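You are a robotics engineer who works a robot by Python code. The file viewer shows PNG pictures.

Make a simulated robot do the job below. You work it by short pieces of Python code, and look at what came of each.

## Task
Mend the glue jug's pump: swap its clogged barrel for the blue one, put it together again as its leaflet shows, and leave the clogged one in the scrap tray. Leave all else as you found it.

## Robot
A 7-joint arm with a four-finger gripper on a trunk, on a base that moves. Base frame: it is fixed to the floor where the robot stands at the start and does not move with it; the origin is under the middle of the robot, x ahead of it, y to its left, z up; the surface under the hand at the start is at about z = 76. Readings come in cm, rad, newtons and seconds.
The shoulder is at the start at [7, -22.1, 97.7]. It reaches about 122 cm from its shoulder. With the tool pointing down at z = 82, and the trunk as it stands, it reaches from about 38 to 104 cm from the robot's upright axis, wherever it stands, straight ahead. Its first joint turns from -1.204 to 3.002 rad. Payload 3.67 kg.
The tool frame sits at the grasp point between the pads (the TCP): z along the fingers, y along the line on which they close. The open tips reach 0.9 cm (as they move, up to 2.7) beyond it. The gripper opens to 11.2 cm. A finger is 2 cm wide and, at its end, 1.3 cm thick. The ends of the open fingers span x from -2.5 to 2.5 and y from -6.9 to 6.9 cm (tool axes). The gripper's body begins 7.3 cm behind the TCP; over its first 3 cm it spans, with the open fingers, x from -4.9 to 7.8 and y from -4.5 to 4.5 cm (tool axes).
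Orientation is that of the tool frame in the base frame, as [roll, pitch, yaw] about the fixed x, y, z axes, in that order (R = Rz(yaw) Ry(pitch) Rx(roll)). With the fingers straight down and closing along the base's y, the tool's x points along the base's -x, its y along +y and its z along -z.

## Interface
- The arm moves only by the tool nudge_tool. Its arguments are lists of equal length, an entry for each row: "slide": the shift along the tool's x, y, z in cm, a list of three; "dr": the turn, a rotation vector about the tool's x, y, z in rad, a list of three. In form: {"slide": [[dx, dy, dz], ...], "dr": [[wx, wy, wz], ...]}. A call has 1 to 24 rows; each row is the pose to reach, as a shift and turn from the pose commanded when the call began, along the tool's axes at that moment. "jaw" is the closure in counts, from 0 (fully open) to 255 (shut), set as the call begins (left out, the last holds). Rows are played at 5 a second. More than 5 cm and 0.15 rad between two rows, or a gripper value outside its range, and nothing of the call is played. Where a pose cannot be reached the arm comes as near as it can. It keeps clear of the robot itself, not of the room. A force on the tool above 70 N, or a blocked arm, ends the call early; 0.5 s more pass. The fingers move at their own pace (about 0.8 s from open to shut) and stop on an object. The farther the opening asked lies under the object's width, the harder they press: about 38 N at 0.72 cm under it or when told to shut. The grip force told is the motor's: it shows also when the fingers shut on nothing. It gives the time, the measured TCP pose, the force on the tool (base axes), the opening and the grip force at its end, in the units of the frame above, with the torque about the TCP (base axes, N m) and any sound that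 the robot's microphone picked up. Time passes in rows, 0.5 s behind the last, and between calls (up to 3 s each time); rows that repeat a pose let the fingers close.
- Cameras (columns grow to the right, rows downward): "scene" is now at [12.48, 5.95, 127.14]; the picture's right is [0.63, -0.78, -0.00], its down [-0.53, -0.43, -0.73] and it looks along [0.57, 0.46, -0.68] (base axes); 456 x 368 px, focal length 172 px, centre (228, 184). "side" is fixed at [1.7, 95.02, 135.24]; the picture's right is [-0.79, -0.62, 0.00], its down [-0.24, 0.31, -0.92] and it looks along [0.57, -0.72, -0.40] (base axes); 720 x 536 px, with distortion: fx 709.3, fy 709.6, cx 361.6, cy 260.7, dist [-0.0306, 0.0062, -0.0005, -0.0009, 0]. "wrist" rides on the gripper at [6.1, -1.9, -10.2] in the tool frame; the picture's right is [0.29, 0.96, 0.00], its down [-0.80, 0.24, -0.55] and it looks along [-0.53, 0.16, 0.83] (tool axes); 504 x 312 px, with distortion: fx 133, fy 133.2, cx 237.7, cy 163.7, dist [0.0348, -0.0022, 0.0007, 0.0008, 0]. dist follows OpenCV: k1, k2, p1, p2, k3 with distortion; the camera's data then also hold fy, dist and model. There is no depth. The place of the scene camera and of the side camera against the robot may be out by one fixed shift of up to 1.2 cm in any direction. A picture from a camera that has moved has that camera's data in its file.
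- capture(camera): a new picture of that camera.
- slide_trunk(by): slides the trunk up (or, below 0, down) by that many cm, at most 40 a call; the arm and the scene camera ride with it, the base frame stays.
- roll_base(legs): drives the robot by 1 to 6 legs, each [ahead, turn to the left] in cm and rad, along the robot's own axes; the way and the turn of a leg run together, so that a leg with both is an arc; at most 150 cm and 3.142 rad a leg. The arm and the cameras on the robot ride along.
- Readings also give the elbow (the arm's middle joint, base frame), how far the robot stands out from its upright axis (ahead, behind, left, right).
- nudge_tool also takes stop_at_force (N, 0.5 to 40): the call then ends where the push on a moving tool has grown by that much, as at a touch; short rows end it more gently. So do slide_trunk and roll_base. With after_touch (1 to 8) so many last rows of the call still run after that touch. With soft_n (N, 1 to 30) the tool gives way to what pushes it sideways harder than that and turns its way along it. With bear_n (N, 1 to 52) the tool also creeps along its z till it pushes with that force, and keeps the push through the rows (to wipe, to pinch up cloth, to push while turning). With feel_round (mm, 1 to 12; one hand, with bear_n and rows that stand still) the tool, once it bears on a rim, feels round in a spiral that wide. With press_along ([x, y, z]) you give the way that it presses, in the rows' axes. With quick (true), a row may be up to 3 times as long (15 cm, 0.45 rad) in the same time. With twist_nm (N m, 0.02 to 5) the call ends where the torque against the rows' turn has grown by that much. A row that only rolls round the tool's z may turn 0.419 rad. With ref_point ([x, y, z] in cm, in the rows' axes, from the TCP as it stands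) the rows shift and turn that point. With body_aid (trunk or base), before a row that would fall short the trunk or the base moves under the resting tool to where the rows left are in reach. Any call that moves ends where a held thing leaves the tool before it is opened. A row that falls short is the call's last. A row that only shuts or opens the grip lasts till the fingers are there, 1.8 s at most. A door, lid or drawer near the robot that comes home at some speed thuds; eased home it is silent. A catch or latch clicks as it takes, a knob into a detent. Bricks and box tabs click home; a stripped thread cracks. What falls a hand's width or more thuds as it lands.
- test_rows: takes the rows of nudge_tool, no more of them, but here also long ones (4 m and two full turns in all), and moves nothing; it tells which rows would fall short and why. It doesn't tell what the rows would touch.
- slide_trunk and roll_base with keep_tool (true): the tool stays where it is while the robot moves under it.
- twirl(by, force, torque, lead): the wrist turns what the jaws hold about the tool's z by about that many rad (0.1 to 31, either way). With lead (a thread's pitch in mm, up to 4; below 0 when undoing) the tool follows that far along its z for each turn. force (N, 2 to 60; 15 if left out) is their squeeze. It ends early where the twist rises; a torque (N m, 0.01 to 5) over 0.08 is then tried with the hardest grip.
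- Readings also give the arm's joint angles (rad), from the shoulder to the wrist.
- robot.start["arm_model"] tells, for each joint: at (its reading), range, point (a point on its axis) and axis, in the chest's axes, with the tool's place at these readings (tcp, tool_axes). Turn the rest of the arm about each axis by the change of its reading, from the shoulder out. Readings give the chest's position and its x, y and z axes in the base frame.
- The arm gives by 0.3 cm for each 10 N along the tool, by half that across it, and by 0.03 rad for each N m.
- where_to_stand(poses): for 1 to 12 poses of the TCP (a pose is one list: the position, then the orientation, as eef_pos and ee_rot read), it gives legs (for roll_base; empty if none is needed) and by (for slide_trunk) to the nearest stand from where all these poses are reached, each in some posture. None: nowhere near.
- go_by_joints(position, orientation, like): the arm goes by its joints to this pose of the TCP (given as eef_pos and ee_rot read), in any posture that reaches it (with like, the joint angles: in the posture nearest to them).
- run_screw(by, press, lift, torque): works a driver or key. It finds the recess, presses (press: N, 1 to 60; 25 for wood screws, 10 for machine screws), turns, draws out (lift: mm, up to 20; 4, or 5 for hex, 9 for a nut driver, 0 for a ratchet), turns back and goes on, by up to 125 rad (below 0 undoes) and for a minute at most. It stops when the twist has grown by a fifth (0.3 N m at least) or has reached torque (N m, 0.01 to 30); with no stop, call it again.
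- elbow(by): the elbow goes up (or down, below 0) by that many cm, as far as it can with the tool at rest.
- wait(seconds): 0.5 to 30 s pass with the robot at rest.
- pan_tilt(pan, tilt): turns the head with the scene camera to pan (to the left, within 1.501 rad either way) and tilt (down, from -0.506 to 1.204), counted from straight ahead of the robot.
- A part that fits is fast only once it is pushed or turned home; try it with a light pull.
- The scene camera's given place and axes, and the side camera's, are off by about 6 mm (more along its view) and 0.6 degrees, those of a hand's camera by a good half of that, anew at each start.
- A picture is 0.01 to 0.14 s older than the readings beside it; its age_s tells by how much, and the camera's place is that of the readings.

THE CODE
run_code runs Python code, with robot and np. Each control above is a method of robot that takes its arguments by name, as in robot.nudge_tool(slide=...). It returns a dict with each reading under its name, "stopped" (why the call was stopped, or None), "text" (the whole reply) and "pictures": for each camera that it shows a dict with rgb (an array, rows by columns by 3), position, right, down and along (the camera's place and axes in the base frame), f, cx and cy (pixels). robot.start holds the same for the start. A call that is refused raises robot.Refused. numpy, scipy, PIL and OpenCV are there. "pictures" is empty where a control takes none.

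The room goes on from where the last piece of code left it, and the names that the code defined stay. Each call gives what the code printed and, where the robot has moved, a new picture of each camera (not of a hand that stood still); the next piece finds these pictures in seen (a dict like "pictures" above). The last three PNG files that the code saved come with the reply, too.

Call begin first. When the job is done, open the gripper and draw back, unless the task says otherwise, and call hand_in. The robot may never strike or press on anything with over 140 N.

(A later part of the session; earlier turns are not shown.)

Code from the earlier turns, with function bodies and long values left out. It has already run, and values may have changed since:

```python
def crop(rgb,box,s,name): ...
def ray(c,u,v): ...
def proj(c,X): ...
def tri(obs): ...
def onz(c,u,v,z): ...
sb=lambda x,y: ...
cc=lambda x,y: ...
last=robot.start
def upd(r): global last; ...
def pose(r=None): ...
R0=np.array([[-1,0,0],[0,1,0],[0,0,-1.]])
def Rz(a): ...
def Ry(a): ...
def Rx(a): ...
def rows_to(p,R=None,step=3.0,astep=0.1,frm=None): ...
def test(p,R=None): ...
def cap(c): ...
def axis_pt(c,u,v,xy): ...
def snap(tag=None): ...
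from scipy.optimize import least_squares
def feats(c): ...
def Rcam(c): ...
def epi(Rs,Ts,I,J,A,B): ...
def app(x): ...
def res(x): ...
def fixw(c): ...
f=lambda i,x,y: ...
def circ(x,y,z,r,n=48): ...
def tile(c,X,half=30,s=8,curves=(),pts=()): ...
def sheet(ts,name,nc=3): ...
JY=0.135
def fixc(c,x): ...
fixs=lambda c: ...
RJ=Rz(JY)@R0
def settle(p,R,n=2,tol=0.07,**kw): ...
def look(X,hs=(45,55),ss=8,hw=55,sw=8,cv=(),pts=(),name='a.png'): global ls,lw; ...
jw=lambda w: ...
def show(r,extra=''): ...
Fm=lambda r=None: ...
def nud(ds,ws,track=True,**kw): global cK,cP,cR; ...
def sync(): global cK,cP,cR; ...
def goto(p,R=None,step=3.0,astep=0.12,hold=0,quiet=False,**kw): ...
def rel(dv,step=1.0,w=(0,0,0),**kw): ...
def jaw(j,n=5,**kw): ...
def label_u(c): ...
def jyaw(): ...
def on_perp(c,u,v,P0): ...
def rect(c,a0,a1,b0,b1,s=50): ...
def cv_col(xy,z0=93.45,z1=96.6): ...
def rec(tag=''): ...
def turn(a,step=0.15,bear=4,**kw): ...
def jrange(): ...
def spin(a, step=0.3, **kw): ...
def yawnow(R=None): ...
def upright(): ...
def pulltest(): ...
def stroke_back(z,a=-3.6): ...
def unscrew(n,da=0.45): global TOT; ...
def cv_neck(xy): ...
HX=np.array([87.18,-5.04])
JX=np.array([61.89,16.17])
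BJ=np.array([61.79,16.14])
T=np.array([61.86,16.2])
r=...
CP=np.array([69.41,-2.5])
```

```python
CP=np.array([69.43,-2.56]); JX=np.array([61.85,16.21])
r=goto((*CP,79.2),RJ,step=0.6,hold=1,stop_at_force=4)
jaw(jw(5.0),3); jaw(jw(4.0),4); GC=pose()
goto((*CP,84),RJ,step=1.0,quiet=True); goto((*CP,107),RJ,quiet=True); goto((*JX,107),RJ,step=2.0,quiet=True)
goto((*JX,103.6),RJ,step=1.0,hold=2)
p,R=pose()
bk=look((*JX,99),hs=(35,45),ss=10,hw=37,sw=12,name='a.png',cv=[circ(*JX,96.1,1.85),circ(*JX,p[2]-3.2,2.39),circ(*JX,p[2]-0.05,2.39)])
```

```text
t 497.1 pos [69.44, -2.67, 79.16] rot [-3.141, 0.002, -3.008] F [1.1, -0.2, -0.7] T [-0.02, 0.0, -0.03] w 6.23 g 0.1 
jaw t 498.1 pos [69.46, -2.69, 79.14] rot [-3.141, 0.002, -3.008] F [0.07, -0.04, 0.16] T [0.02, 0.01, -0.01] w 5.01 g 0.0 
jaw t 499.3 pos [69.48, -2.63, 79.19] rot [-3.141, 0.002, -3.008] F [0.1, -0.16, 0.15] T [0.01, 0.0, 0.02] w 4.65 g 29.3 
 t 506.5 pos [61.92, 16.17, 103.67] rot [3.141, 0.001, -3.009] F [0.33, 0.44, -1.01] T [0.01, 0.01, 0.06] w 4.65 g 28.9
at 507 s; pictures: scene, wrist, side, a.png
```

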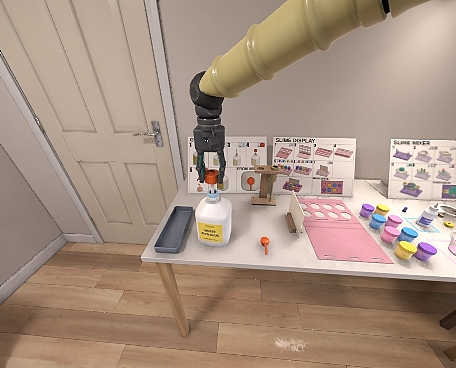

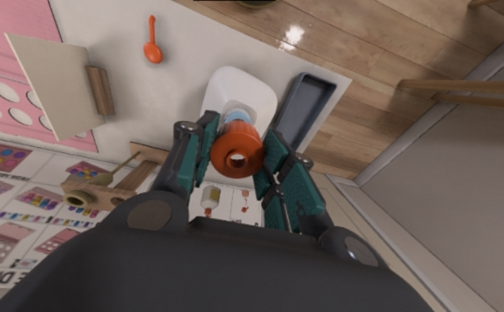

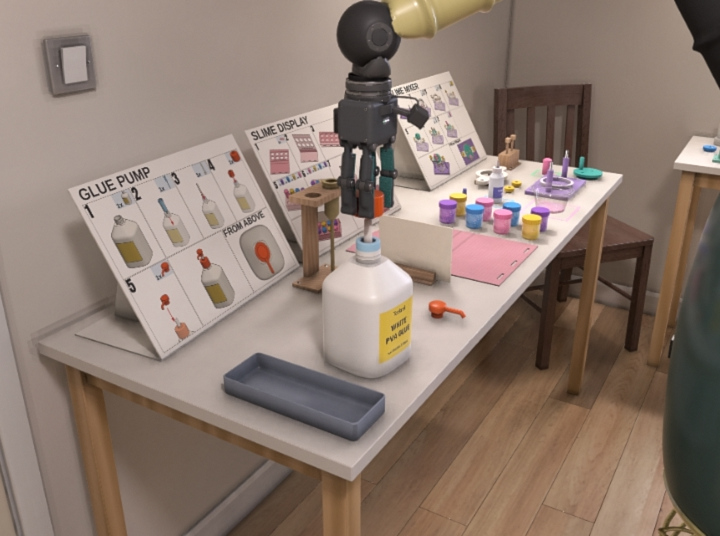

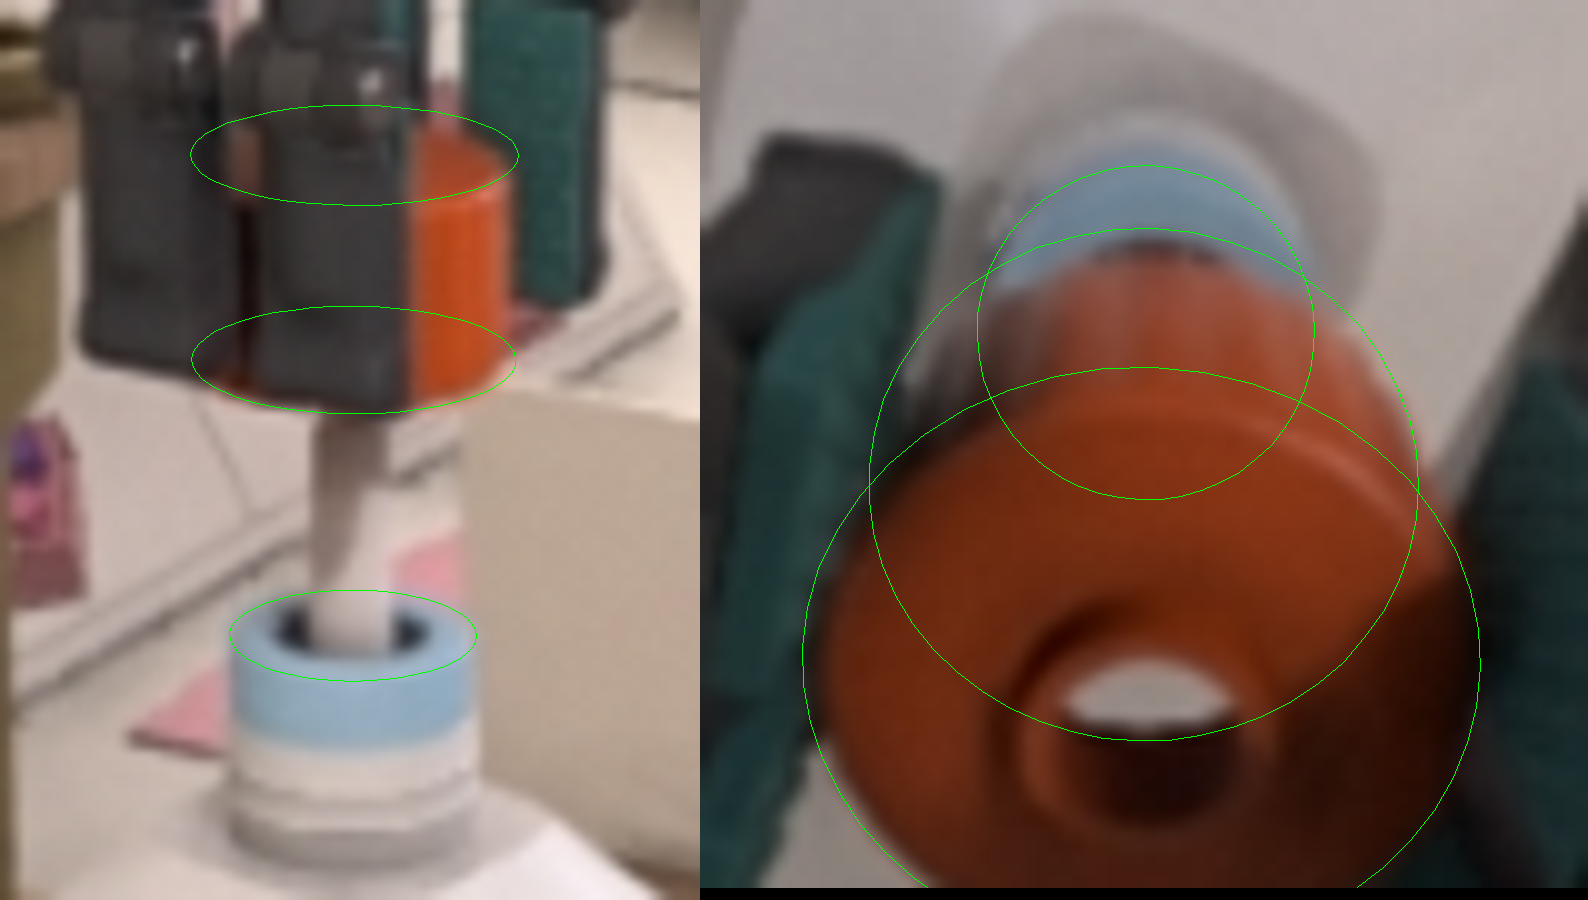

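```python
JX=np.array([61.79,16.19])
r=goto((*JX,100.4),RJ,step=0.25,stop_at_force=3)
if not r['stopped']: r=goto((*JX,98.4),RJ,step=0.1,stop_at_force=3)
if not r['stopped']: r=goto((*JX,96.9),RJ,step=0.1,stop_at_force=3)
bk=look((*JX,97),hs=(35,45),ss=10,hw=37,sw=12,name='a.png')
```

```text
t 509.5 pos [61.68, 16.32, 100.32] rot [3.141, 0.001, -3.009] F [0.3, -0.4, 0.1] T [-0.01, -0.01, 0.0] w 4.65 g 29.6 
 t 514.0 pos [61.84, 16.19, 98.38] rot [3.141, 0.001, -3.009] F [-0.7, -0.2, 0.5] T [-0.02, 0.01, -0.02] w 4.65 g 29.5 
 t 516.2 pos [61.9, 16.1, 97.58] rot [3.139, 0.003, -3.007] F [0.2, -0.9, -0.4] T [0.08, 0.02, -0.02] w 4.65 g 29.6 STOP stopped in row 9: the force on the tool changed by as much as was asked; the commanded pose now lies on the row's line, as far along as the tool got
    > stopped in row 9: the force on the tool changed by as much as was asked; the commanded pose now lies on the row's line, as far along as the tool got
at 516 s; pictures: scene, wrist, side, a.png
```

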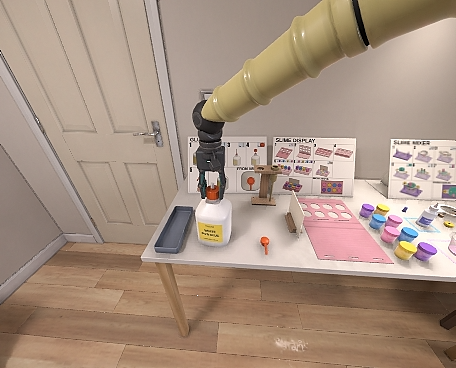

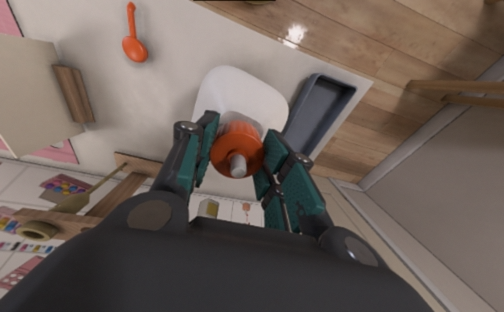

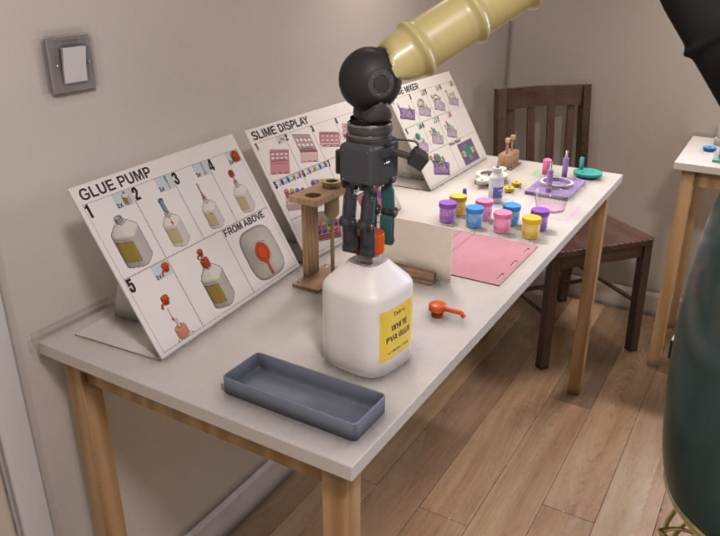

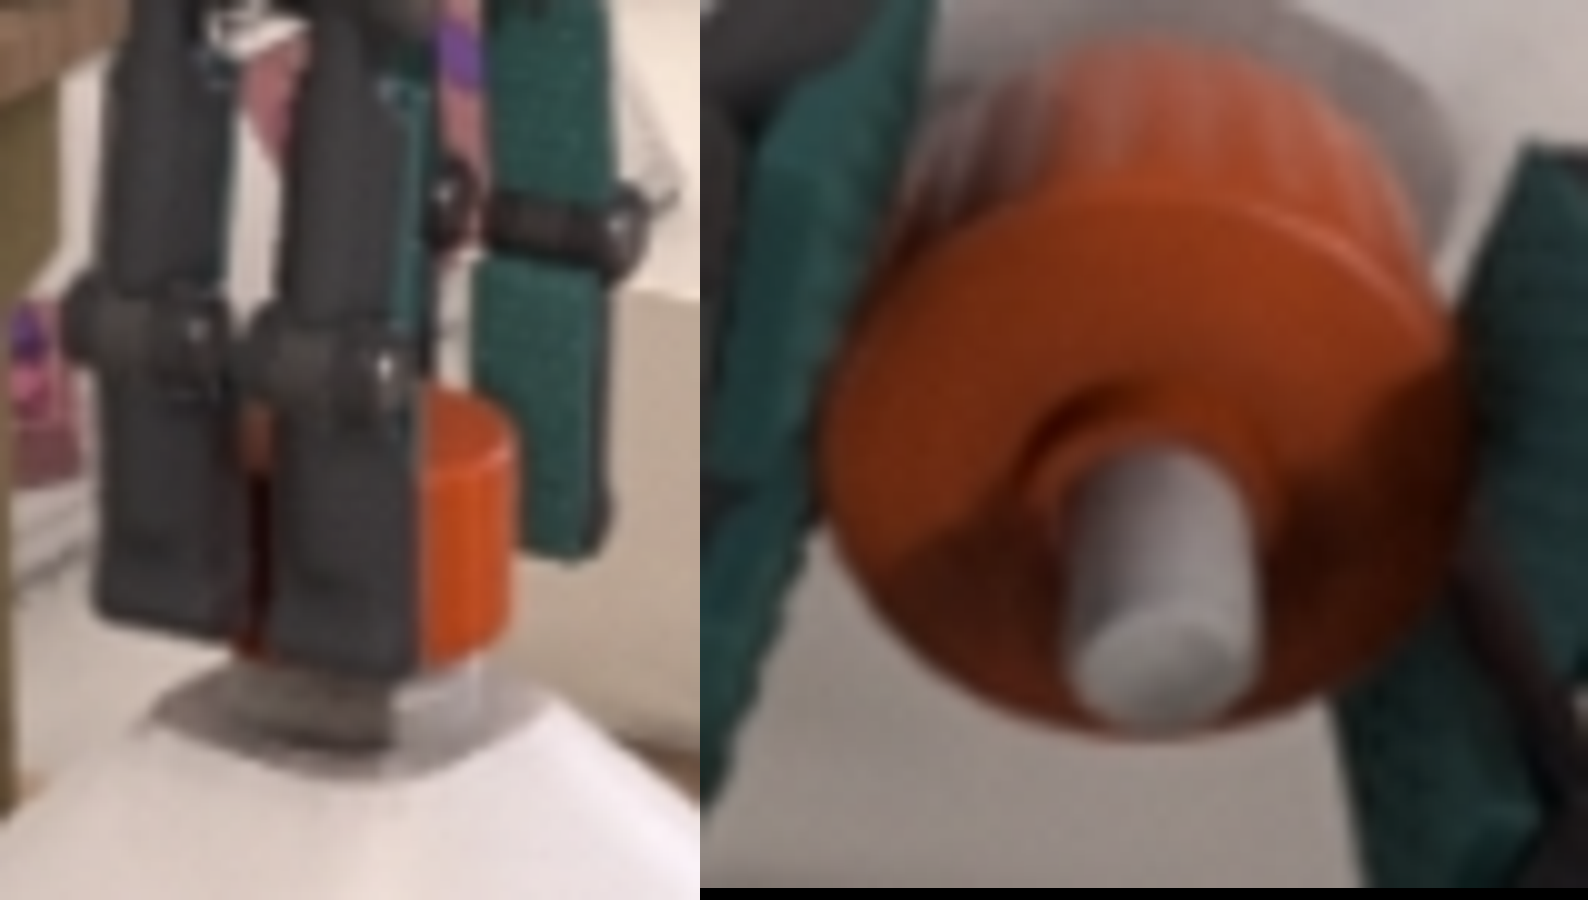

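```python
for i in range(2): r=turn(1.2,bear=3)
TIN=0
for i in range(4):
    r=turn(-0.9,bear=3); TIN+=0.9; print('  in',TIN,'jug',round(jyaw(),3),jrange())
    if r['stopped'] or r['wrist_torque'][2]>0.15: break
```

```text
turn t 518.3 pos [61.85, 15.98, 97.63] rot [-3.139, -0.001, -1.812] F [0.37, -1.0, 2.23] T [-0.01, 0.0, -0.22] w 4.62 g 22.8 
turn t 520.5 pos [61.93, 16.1, 97.49] rot [3.138, -0.005, -0.609] F [-0.76, -1.68, 3.06] T [0.03, 0.01, -0.2] w 4.63 g 25.7 
turn t 522.3 pos [61.95, 16.09, 97.45] rot [3.136, -0.004, -1.503] F [0.12, -0.01, 3.25] T [0.0, -0.02, 0.03] w 4.63 g 25.0 
  in 0.9 jug -0.149 [2.618, -2.793]
turn t 524.1 pos [61.82, 16.09, 97.41] rot [3.138, -0.005, -2.405] F [0.59, -2.64, 2.15] T [-0.03, 0.04, 0.01] w 4.63 g 25.8 
  in 1.8 jug 0.007 [1.571, -3.84]
turn t 525.9 pos [61.83, 16.08, 97.36] rot [-3.141, -0.005, 2.978] F [-0.18, -4.17, 2.0] T [-0.01, 0.04, 0.04] w 4.63 g 24.9 
  in 2.7 jug -0.165 [0.698, -4.712]
turn t 527.9 pos [61.75, 15.99, 97.41] rot [-3.138, -0.001, 2.141] F [-0.92, 0.47, -0.66] T [0.01, -0.04, 0.03] w 4.63 g 24.5 STOP stopped in row 8: the arm was blocked (upper arm on the robot's body); the commanded pose is now the measured one
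    > the upper arm leant on something, up to 59 N
    > hardest press of base, trunk or arm so far: 58 N
    > stops so far: 1
    > stopped in row 8: the arm was blocked (upper arm on the robot's body); the commanded pose is now the measured one
  in 3.6 jug -0.108 [0.0, -5.411]
at 528 s; hardest press of base, trunk or arm so far: 58 N; pictures: scene, wrist, side
```

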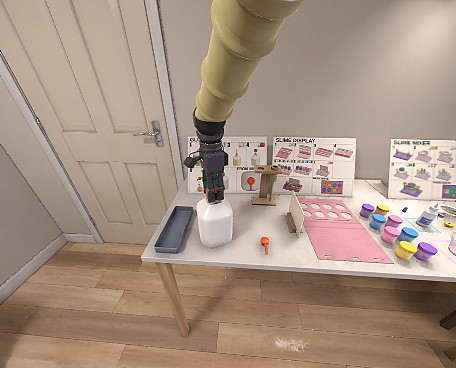

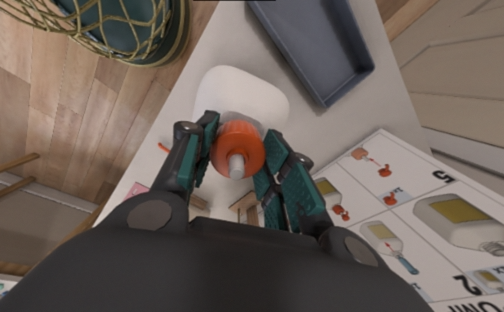

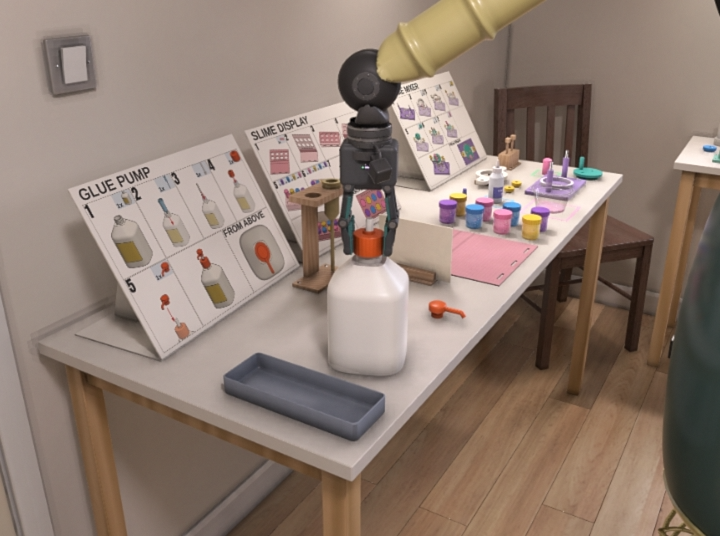

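```python
print(last['text'])
r=upd(robot.wait(seconds=0.5)); print(r['text'])
print(robot.test_rows(slide=[[0,0,0]]*3,dr=[[0,0,-0.4],[0,0,-0.8],[0,0,-1.2]])['text'])
bk=look((*JX,88),hs=(60,90),ss=5,hw=90,sw=5,name='a.png')
```

```text
time_s: 527.9
eef_pos: [61.75, 15.99, 97.41]
ee_rot: [-3.138, -0.001, 2.141]
contact_force: [-0.5, 1.4, -1.1]
mean force: [-0.92, 0.47, -0.66]
wrist_torque: [0.01, -0.04, 0.03]
width: 4.63
grasp_force: 24.5
joint angles: [2.812, -0.293, 0.517, 1.735, 0.094, -0.981, 1.532]
elbow: [25.86, -5.28, 143.51]
joints allow a turn about the tool's z of: [0.0, -5.411]
the upper arm leant on something, up to 59 N
trunk travel left (down, up): [-42.5, 41.5]
robot x, y, heading: [-0.05, 0.12, -0.006]
stands out: [68.6, 28.0, 30.0, 30.5]
chest position: [0.07, 0.03, 97.66]
chest axes: [[1.0, 0.0002, -0.0001], [-0.0002, 1.0, 0.0001], [0.0001, -0.0001, 1.0]]
head pan, tilt: [0.201, 0.55]
hardest press of base, trunk or arm so far: 58 N
stops so far: 1
stopped in row 8: the arm was blocked (upper arm on the robot's body); the commanded pose is now the measured one
time_s: 528.4
eef_pos: [61.75, 15.99, 97.41]
ee_rot: [-3.138, -0.001, 2.141]
contact_force: [-0.9, 0.8, -0.8]
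mean force: [-0.99, 0.52, -1.43]
wrist_torque: [0.03, -0.01, 0.0]
width: 4.63
grasp_force: 24.9
joint angles: [2.812, -0.293, 0.517, 1.735, 0.094, -0.981, 1.532]
elbow: [25.86, -5.28, 143.51]
the upper arm leant on something, up to 43 N
trunk travel left (down, up): [-42.5, 41.5]
robot x, y, heading: [-0.05, 0.12, -0.006]
stands out: [68.6, 28.0, 30.0, 30.5]
chest position: [0.07, 0.04, 97.66]
chest axes: [[1.0, 0.0001, -0.0001], [-0.0001, 1.0, 0.0], [0.0001, 0.0, 1.0]]
head pan, tilt: [0.201, 0.55]
hardest press of base, trunk or arm so far: 58 N
stops so far: 1
every row is in reach
at 528 s; hardest press of base, trunk or arm so far: 58 N; pictures: scene, wrist, side, a.png
```

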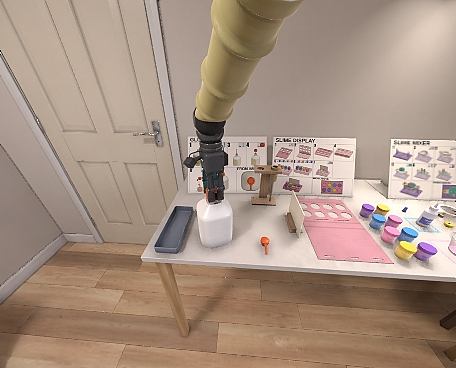

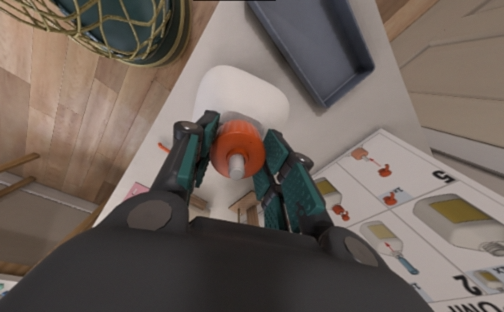

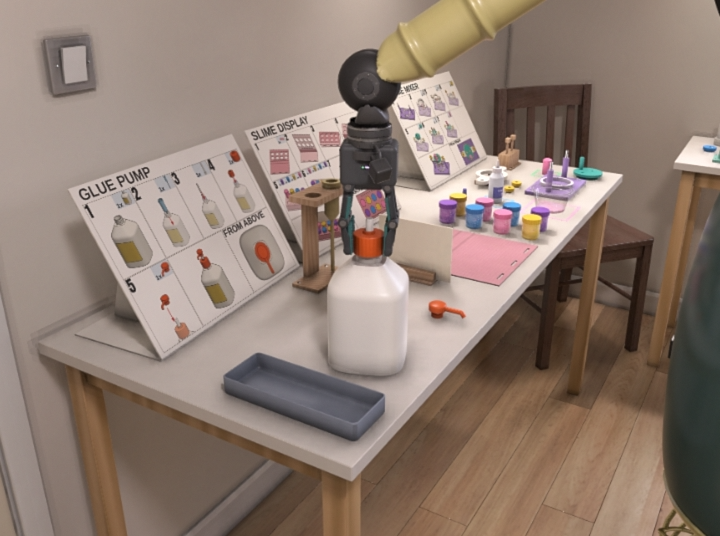

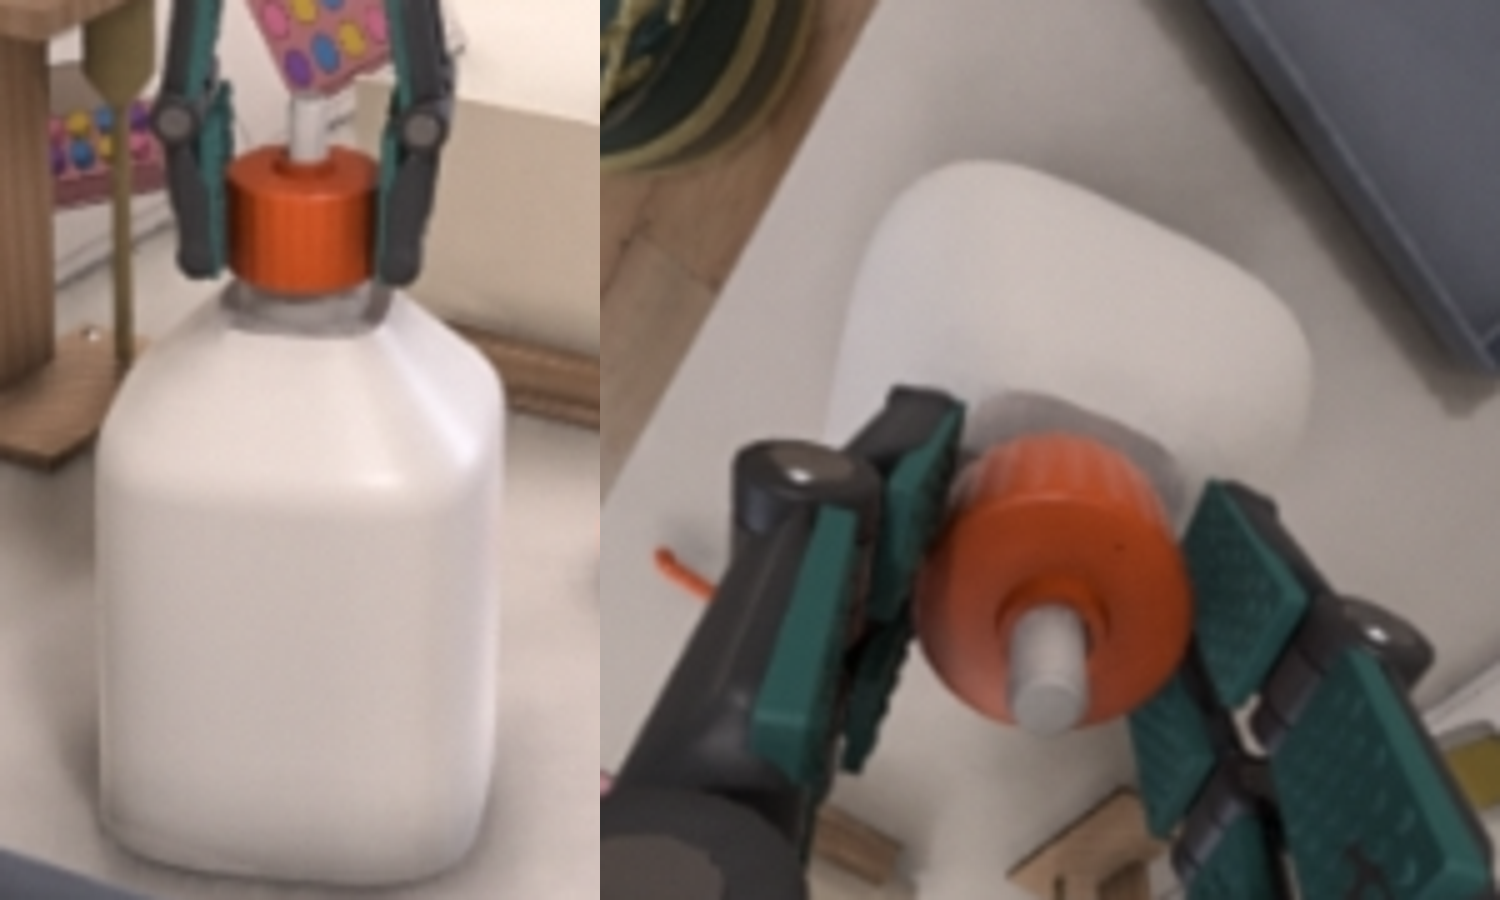

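```python
sync()
r=nud([[0,0,0]]*8,[[0,0,0],[0,0,0]]+[[0,0,-0.2*(i+1)] for i in range(6)],jaw=jw(6.2)); print(r['text'])
r=upd(robot.wait(seconds=0.5)); print(r['text'])
```

```text
time_s: 531.1
eef_pos: [61.9, 15.92, 97.32]
ee_rot: [-3.138, -0.004, -2.945]
contact_force: [-0.2, 0.7, 0.2]
wrist_torque: [0.0, 0.02, 0.01]
width: 6.31
grasp_force: 0.1
joint angles: [2.597, -0.021, 0.808, 1.733, -0.433, -1.047, 0.768]
elbow: [36.21, -18.34, 140.76]
joints allow a turn about the tool's z of: [1.396, -4.363]
the upper arm leant on something, up to 43 N
trunk travel left (down, up): [-42.5, 41.5]
robot x, y, heading: [-0.05, 0.12, -0.006]
stands out: [68.5, 28.0, 30.0, 30.1]
chest position: [0.06, 0.04, 97.69]
chest axes: [[1.0, 0.0, 0.0], [0.0, 1.0, 0.0], [0.0, 0.0, 1.0]]
head pan, tilt: [0.201, 0.55]
hardest press of base, trunk or arm so far: 58 N
stops so far: 1
time_s: 531.6
eef_pos: [61.94, 15.89, 97.29]
ee_rot: [-3.138, -0.004, -2.945]
contact_force: [-0.3, 0.3, 0.1]
mean force: [-0.07, 0.24, 0.2]
wrist_torque: [0.0, 0.01, 0.03]
width: 6.31
grasp_force: 0.0
joint angles: [2.597, -0.021, 0.806, 1.733, -0.433, -1.047, 0.77]
elbow: [36.21, -18.34, 140.76]
trunk travel left (down, up): [-42.5, 41.5]
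robot x, y, heading: [-0.05, 0.12, -0.006]
stands out: [68.5, 28.0, 30.0, 30.1]
chest position: [0.08, 0.02, 97.69]
chest axes: [[1.0, 0.0, -0.0002], [0.0, 1.0, 0.0002], [0.0002, -0.0002, 1.0]]
head pan, tilt: [0.201, 0.55]
hardest press of base, trunk or arm so far: 58 N
stops so far: 1
at 532 s; hardest press of base, trunk or arm so far: 58 N; pictures: scene, wrist, side
```

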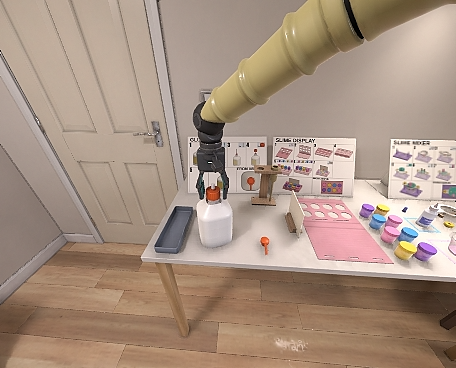

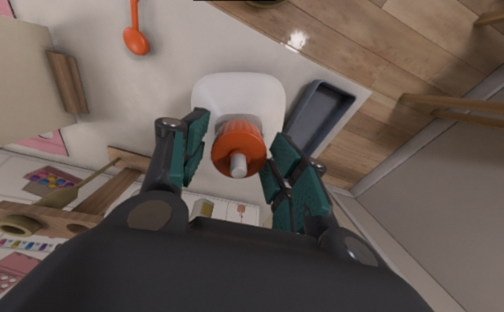

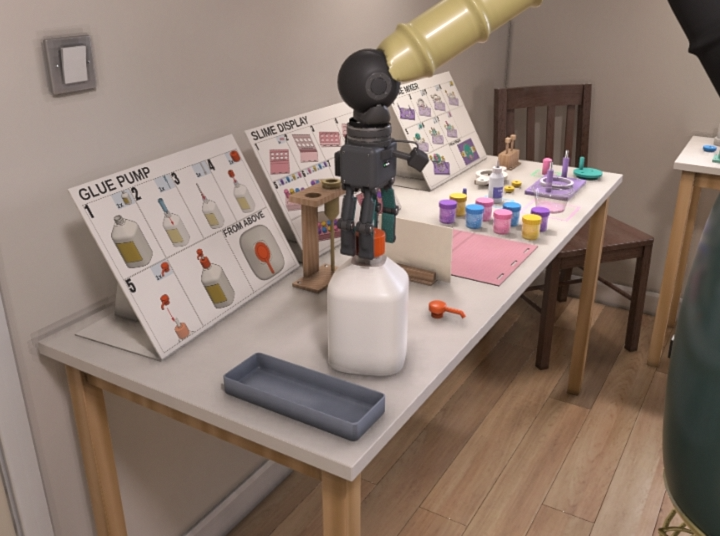

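```python
_nud=nud
def nud(ds,ws,**kw):
    r=_nud(ds,ws,**kw)
    if 'leant' in r['text'] or r['joint angles'][1]<-0.1:
        print(r['text']); raise RuntimeError('guard: elbow too far in')
    return r
sync(); goto((*JX,103),Rz(0.6)@RJ,step=1.5,hold=1)
r=upd(robot.elbow(by=-5)); print(r['joint angles'],r['elbow'],r['stopped']); show(r)
def cv_c(xy,zb): return [circ(*xy,zb+3.15,2.37),circ(*xy,zb,2.37),circ(*xy,99.5,0.6)]
bk=look((*JX,96),hs=(35,45),ss=10,hw=37,sw=12,name='a.png',cv=cv_c(JX,94.1))
goto((*JX,103),Rz(2.2)@RJ,step=1.5,hold=2); print(last['joint angles'],last['elbow'])
bk=look((*JX,96),hs=(35,45),ss=10,hw=37,sw=12,name='b.png',cv=cv_c(JX,94.1))
```

```text
t 533.2 pos [61.65, 16.35, 102.9] rot [3.14, 0.002, -2.409] F [-0.8, 0.2, -0.5] T [-0.06, 0.0, 0.0] w 6.31 g 0.1 
    > hardest press of base, trunk or arm so far: 58 N
    > stops so far: 1
[2.409, 0.154, 1.126, 1.681, -0.744, -1.3, 0.482] [42.64, -26.77, 135.26] None
 t 534.3 pos [61.66, 16.28, 102.95] rot [3.141, 0.002, -2.411] F [0.3, 0.7, -0.7] T [-0.01, 0.0, -0.03] w 6.31 g 0.0 
    > hardest press of base, trunk or arm so far: 58 N
    > stops so far: 1
 t 537.8 pos [61.73, 16.23, 102.99] rot [3.14, 0.006, -0.804] F [0.25, 0.02, 0.07] T [0.0, -0.03, 0.0] w 6.31 g 0.1 
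    > hardest press of base, trunk or arm so far: 58 N
    > stops so far: 1
[2.175, 0.227, 1.405, 1.676, -0.983, -1.501, -0.958] [49.5, -30.49, 126.69]
at 538 s; hardest press of base, trunk or arm so far: 58 N; pictures: scene, wrist, side, a.png, b.png
```

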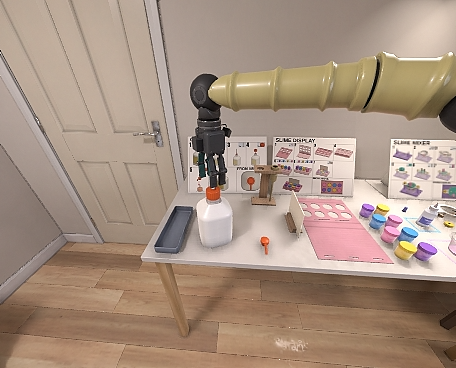

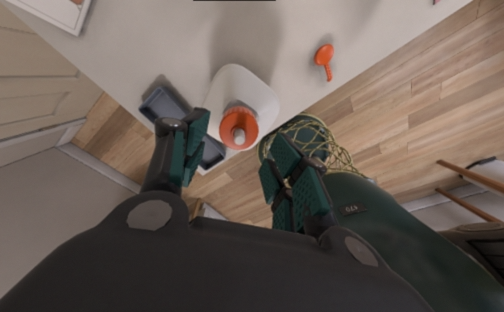

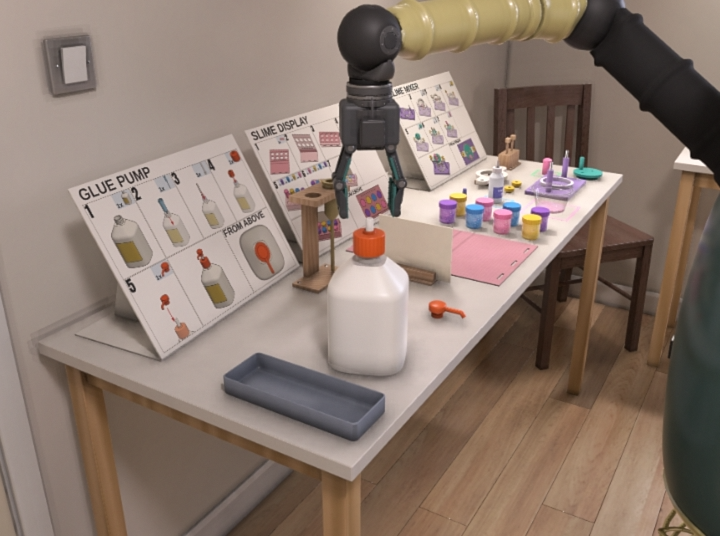

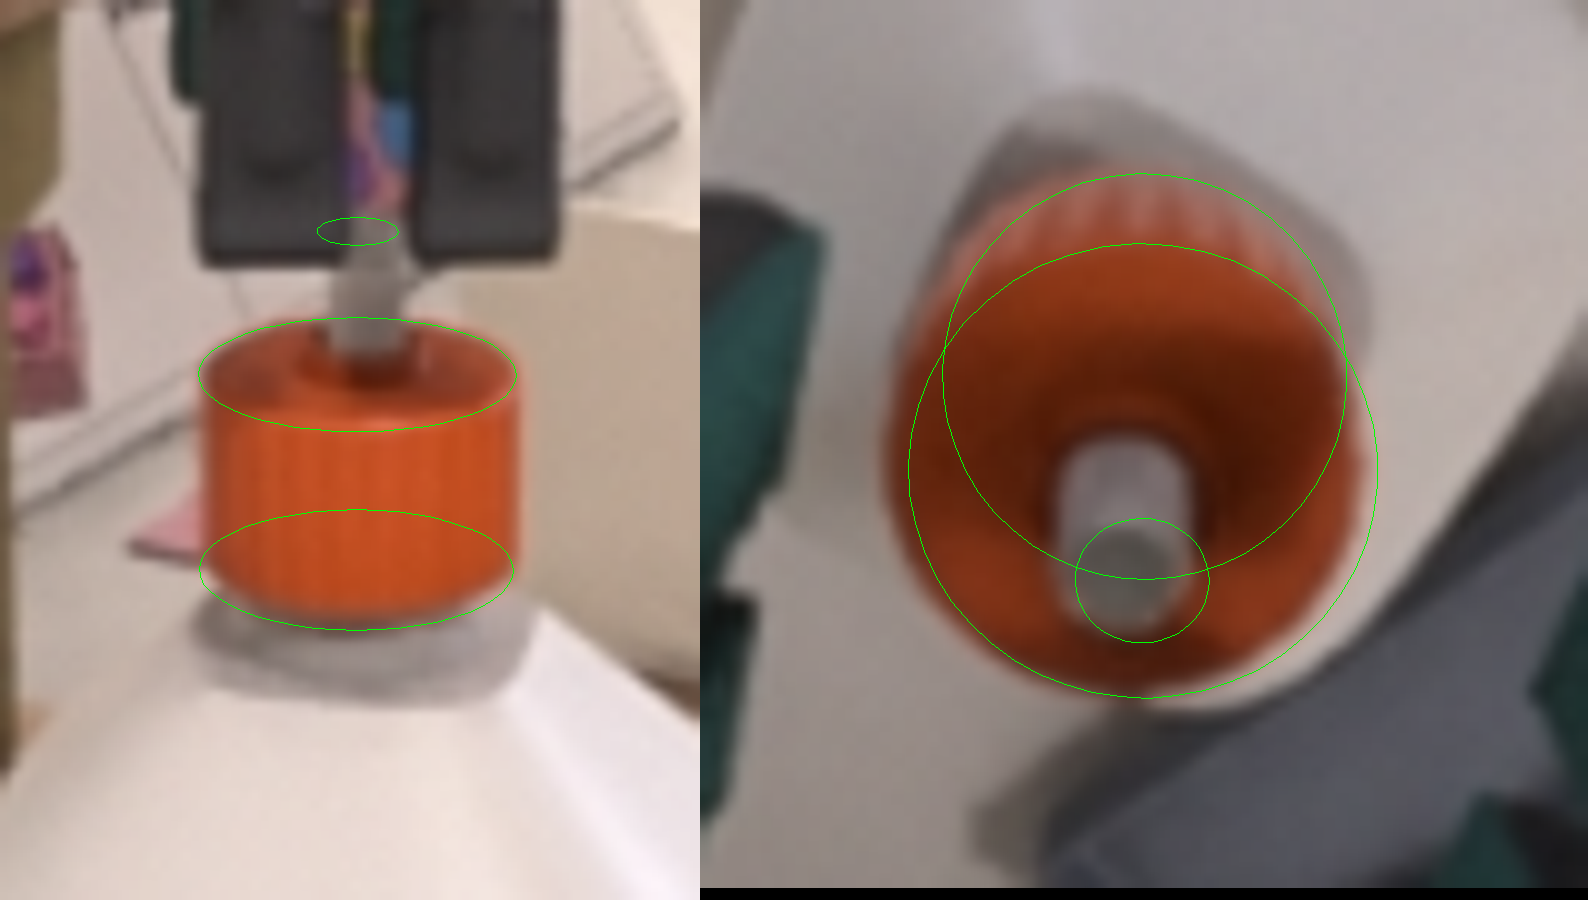

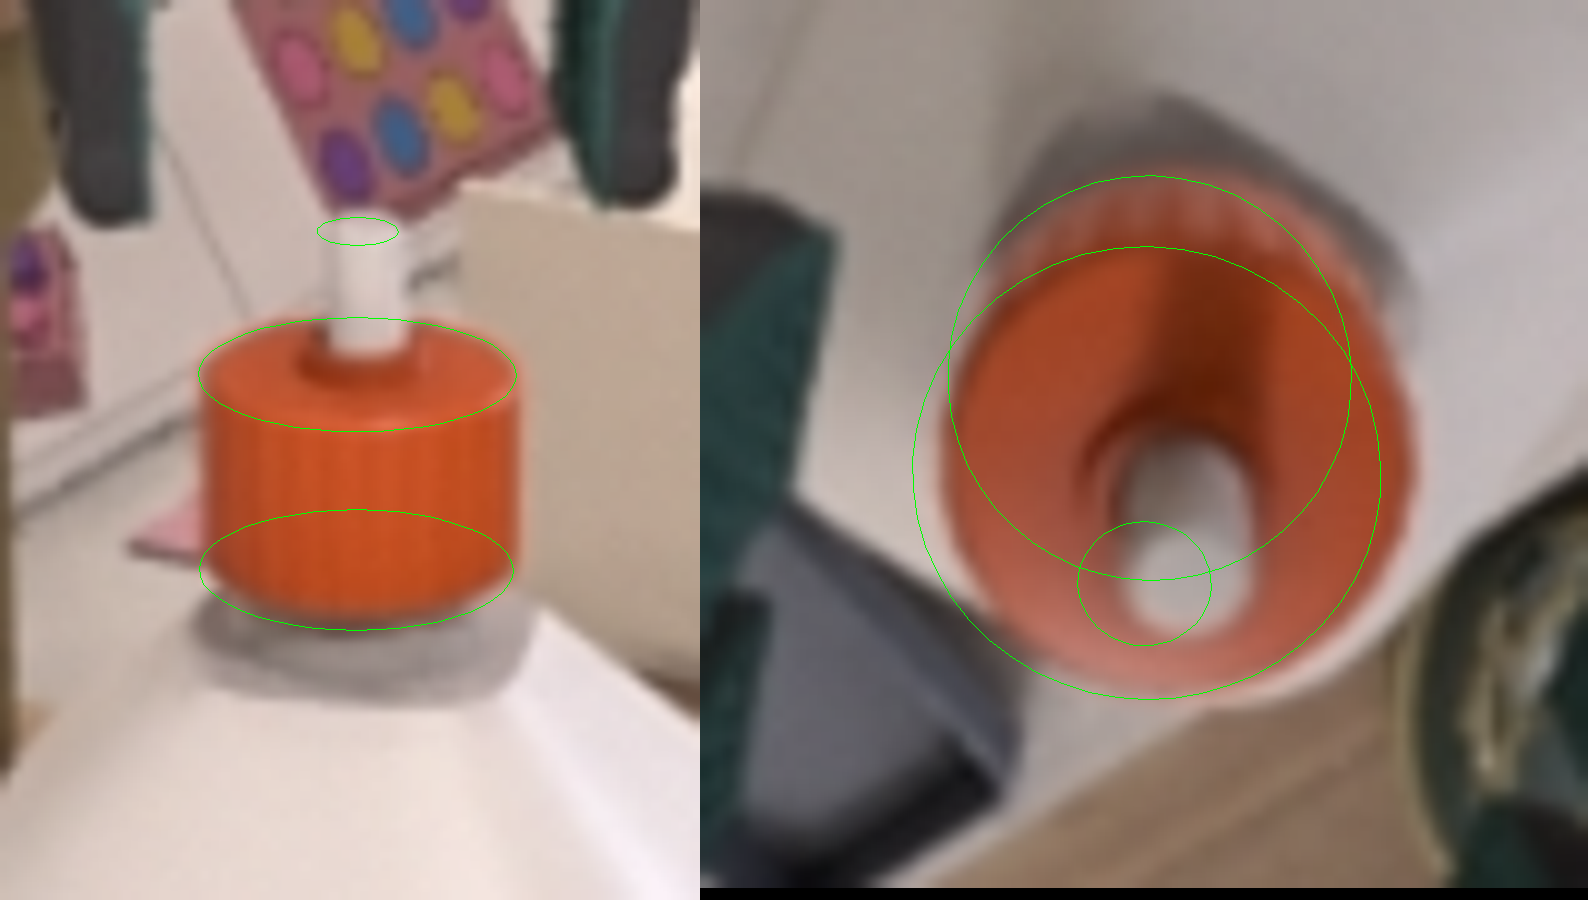

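```python
def show(r,extra=''):
    m=r.get('mean force')
    print(extra,'t',r['time_s'],'pos',r['eef_pos'],'rot',r['ee_rot'],'F',m if m is not None else r['contact_force'],'T',r['wrist_torque'],'w',r['width'],'g',r['grasp_force'],'j2',r['joint angles'][1],'STOP '+str(r['stopped']) if r['stopped'] else '')
    known=('time_s','eef_pos','ee_rot','contact_force','wrist_torque','width','grasp_force','joint','elbow','trunk travel','robot x','stands out','chest ','head pan','mean force','hardest press','stops so far','stopped in row')
    for l in r['text'].split('\n'):
        if not l.startswith(known) and l.strip(): print('    >',l)
JX=np.array([61.87,15.95])
goto((*JX,103),Rz(2.85)@RJ,quiet=True); goto((*JX,97.3),Rz(2.85)@RJ,step=1.0,hold=1,stop_at_force=5)
jaw(jw(4.9),3); jaw(jw(4.1),4)
for i in range(3):
    r=turn(-0.85,bear=3); TIN+=0.85
    if r['stopped'] or r['wrist_torque'][2]>0.15: break
print(TIN,pulltest())
```

```text
t 542.3 pos [61.98, 15.89, 97.22] rot [3.141, -0.001, -0.157] F [-0.2, 0.2, 0.4] T [-0.01, 0.01, 0.02] w 6.31 g 0.1 j2 0.248 
jaw t 543.2 pos [61.99, 15.92, 97.21] rot [-3.14, -0.001, -0.157] F [-0.03, 1.41, 0.18] T [0.07, -0.02, 0.0] w 4.87 g 0.6 j2 0.248 
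jaw t 544.4 pos [61.92, 16.04, 97.29] rot [-3.135, -0.001, -0.159] F [0.95, 4.02, 0.7] T [-0.01, -0.01, 0.0] w 4.74 g 22.2 j2 0.25 
turn t 546.3 pos [61.87, 15.83, 97.26] rot [-3.139, -0.001, -1.009] F [-0.25, 0.64, 2.24] T [-0.01, -0.02, 0.03] w 4.74 g 22.8 j2 0.225 
turn t 548.1 pos [61.72, 15.91, 97.12] rot [-3.141, 0.003, -1.853] F [-3.52, 0.08, 4.12] T [-0.01, -0.02, 0.09] w 4.74 g 22.4 j2 0.173 
turn t 549.9 pos [61.71, 16.09, 97.09] rot [3.137, -0.005, -2.713] F [-6.91, 2.21, 3.02] T [-0.03, 0.04, 0.03] w 4.74 g 22.9 j2 0.084 
pull: holds t 551.7 pos [61.83, 16.04, 97.06] rot [3.136, -0.005, -2.714] F [-3.69, 2.05, -3.96] T [-0.02, 0.05, -0.03] w 4.74 g 22.3 j2 0.084 
6.1499999999999995 False
at 552 s; hardest press of base, trunk or arm so far: 58 N; pictures: scene, wrist, side
```

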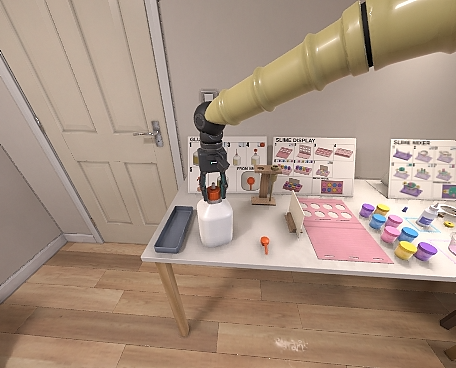

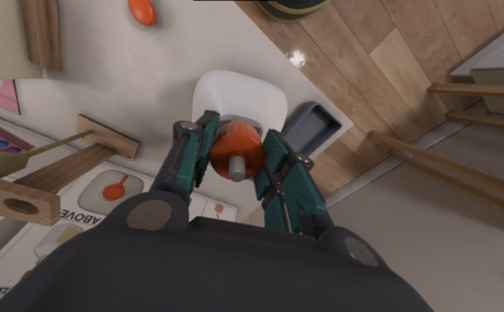

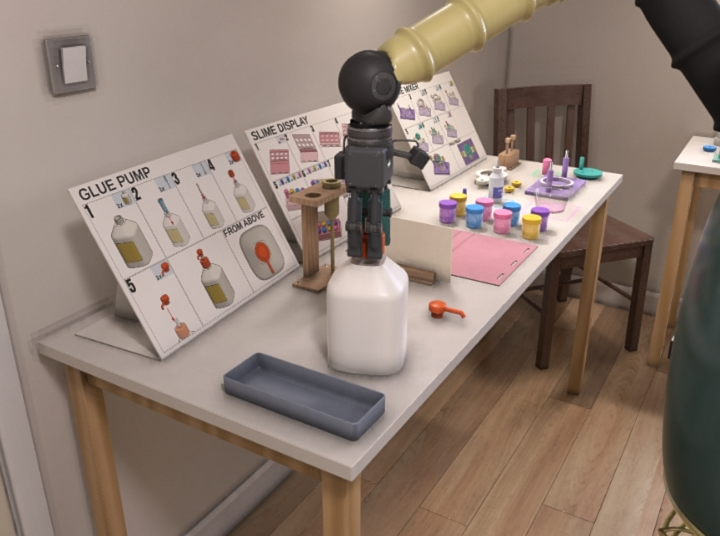

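```python
from scipy.ndimage import map_coordinates, gaussian_filter
def fit_collar(c,xy,ztop,r=2.37):
    im=c['rgb'].astype(float); o=gaussian_filter((im[...,0]-im[...,1])/(im.sum(2)+30),0.5)
    cam=np.array(c['position'])[:2]-xy; a0=np.arctan2(-cam[1],-cam[0])
    pts=[]
    for a in a0+np.linspace(-1.5,1.5,31):
        rr=np.linspace(r-0.55,r+0.55,45); X=np.c_[xy[0]+rr*np.cos(a),xy[1]+rr*np.sin(a),np.full(45,ztop-0.1)]
        p=proj(c,X); v=map_coordinates(o,[p[:,1],p[:,0]],order=1); g=-np.gradient(v); i=np.argmax(g)
        if g[i]>0.006 and 1<i<43: pts.append(X[i,:2])
    pts=np.array(pts)
    s=least_squares(lambda q:np.linalg.norm(pts-q,axis=1)-r,xy,loss='soft_l1',f_scale=0.04)
    return s.x,len(pts),np.std(s.fun)
def regrip(zb,ang=2.85,w=4.0):
    global JX
    jaw(jw(6.2),3); sync()
    goto((*JX,zb+3.4),upright(),quiet=True,hold=1)
    e1=fit_collar(fixw(cap('wrist')),JX,zb+3.15)
    goto((*JX,zb+3.4),Rz((ang+JY+yawnow())/2)@R0,quiet=True,astep=0.14,hold=1)
    e2=fit_collar(fixw(cap('wrist')),JX,zb+3.15)
    goto((*JX,zb+3.4),Rz(ang)@RJ,quiet=True,astep=0.14,hold=1)
    e3=fit_collar(fixw(cap('wrist')),JX,zb+3.15)
    print('  fits',[(e[0].round(2),e[1],round(e[2],3)) for e in (e1,e2,e3)])
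    est=0.5*(0.5*(e1[0]+e3[0]))+0.5*(e1[0]+e2[0]+e3[0])/3
    if np.linalg.norm(est-JX)<0.5: JX=est
    goto((*JX,zb+3.4),Rz(ang)@RJ,quiet=True,hold=1)
    jaw(jw(4.9),2); jaw(255 if w==0 else jw(w),4)
ZB=94.05
for k in range(2):
    regrip(ZB)
    done=False
    for i in range(3):
        r=turn(-0.85,bear=3); TIN+=0.85; ZB-=0.04
        if r['stopped'] or r['wrist_torque'][2]>0.13: done=True; break
    if done: break
print(TIN,done)
bk=look((*JX,92),hs=(45,60),ss=7,hw=70,sw=6,name='a.png')
```

```text
jaw t 553.5 pos [61.85, 16.03, 97.04] rot [3.135, -0.004, -2.715] F [-0.29, 0.13, 0.06] T [0.0, 0.0, -0.01] w 6.2 g 0.0 j2 0.082 
  fits [(array([61.9 , 16.05]), 26, np.float64(0.054)), (array([61.73, 16.26]), 27, np.float64(0.062)), (array([61.65, 15.89]), 26, np.float64(0.043))]
jaw t 560.6 pos [61.74, 16.1, 97.61] rot [3.141, -0.004, -0.157] F [-0.07, -0.07, 0.01] T [0.03, 0.04, -0.01] w 4.9 g 0.1 j2 0.237 
jaw t 562.0 pos [61.76, 16.12, 97.62] rot [-3.142, -0.001, -0.154] F [1.23, 1.46, 0.75] T [0.03, -0.05, 0.01] w 4.63 g 23.1 j2 0.237 
turn t 563.8 pos [61.84, 16.17, 97.51] rot [-3.139, -0.002, -1.002] F [2.7, 4.73, 3.18] T [0.07, -0.04, 0.05] w 4.63 g 22.0 j2 0.199 
turn t 565.7 pos [61.89, 16.06, 97.63] rot [-3.136, 0.005, -1.857] F [6.27, 1.61, 3.0] T [0.06, -0.22, 0.07] w 4.63 g 23.1 j2 0.133 
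turn t 567.6 pos [61.9, 15.75, 97.48] rot [-3.136, 0.006, -2.706] F [5.11, -4.51, 2.81] T [-0.03, -0.06, 0.05] w 4.63 g 22.9 j2 0.024 
jaw t 568.9 pos [61.93, 15.79, 97.46] rot [-3.138, 0.005, -2.708] F [0.32, -0.42, 0.08] T [-0.03, -0.02, 0.0] w 6.27 g 0.1 j2 0.026 
  fits [(array([61.67, 15.63]), 25, np.float64(0.042)), (array([61.44, 15.96]), 26, np.float64(0.054)), (array([61.6 , 15.61]), 24, np.float64(0.053))]
jaw t 576.4 pos [61.5, 15.67, 97.38] rot [3.141, 0.002, -0.157] F [0.35, 0.4, 0.2] T [0.01, 0.04, 0.02] w 4.92 g 0.4 j2 0.232 
jaw t 577.6 pos [61.5, 15.8, 97.34] rot [-3.141, 0.002, -0.157] F [0.05, 3.31, 0.77] T [-0.01, 0.0, -0.02] w 4.68 g 29.9 j2 0.232 
turn t 579.4 pos [61.75, 15.88, 97.24] rot [-3.138, 0.002, -1.006] F [2.64, 4.33, 1.98] T [0.08, 0.03, 0.03] w 4.68 g 29.7 j2 0.185 
turn t 581.2 pos [61.79, 15.7, 97.16] rot [-3.139, 0.004, -1.855] F [6.08, 2.6, 3.47] T [0.02, -0.24, 0.05] w 4.68 g 29.7 j2 0.105 
turn t 583.0 pos [61.77, 15.54, 97.17] rot [-3.14, 0.001, -2.703] F [5.33, -1.59, 2.81] T [-0.02, -0.21, 0.0] w 4.68 g 29.9 j2 -0.017 
11.249999999999998 False
at 583 s; hardest press of base, trunk or arm so far: 58 N; pictures: scene, wrist, side, a.png
```

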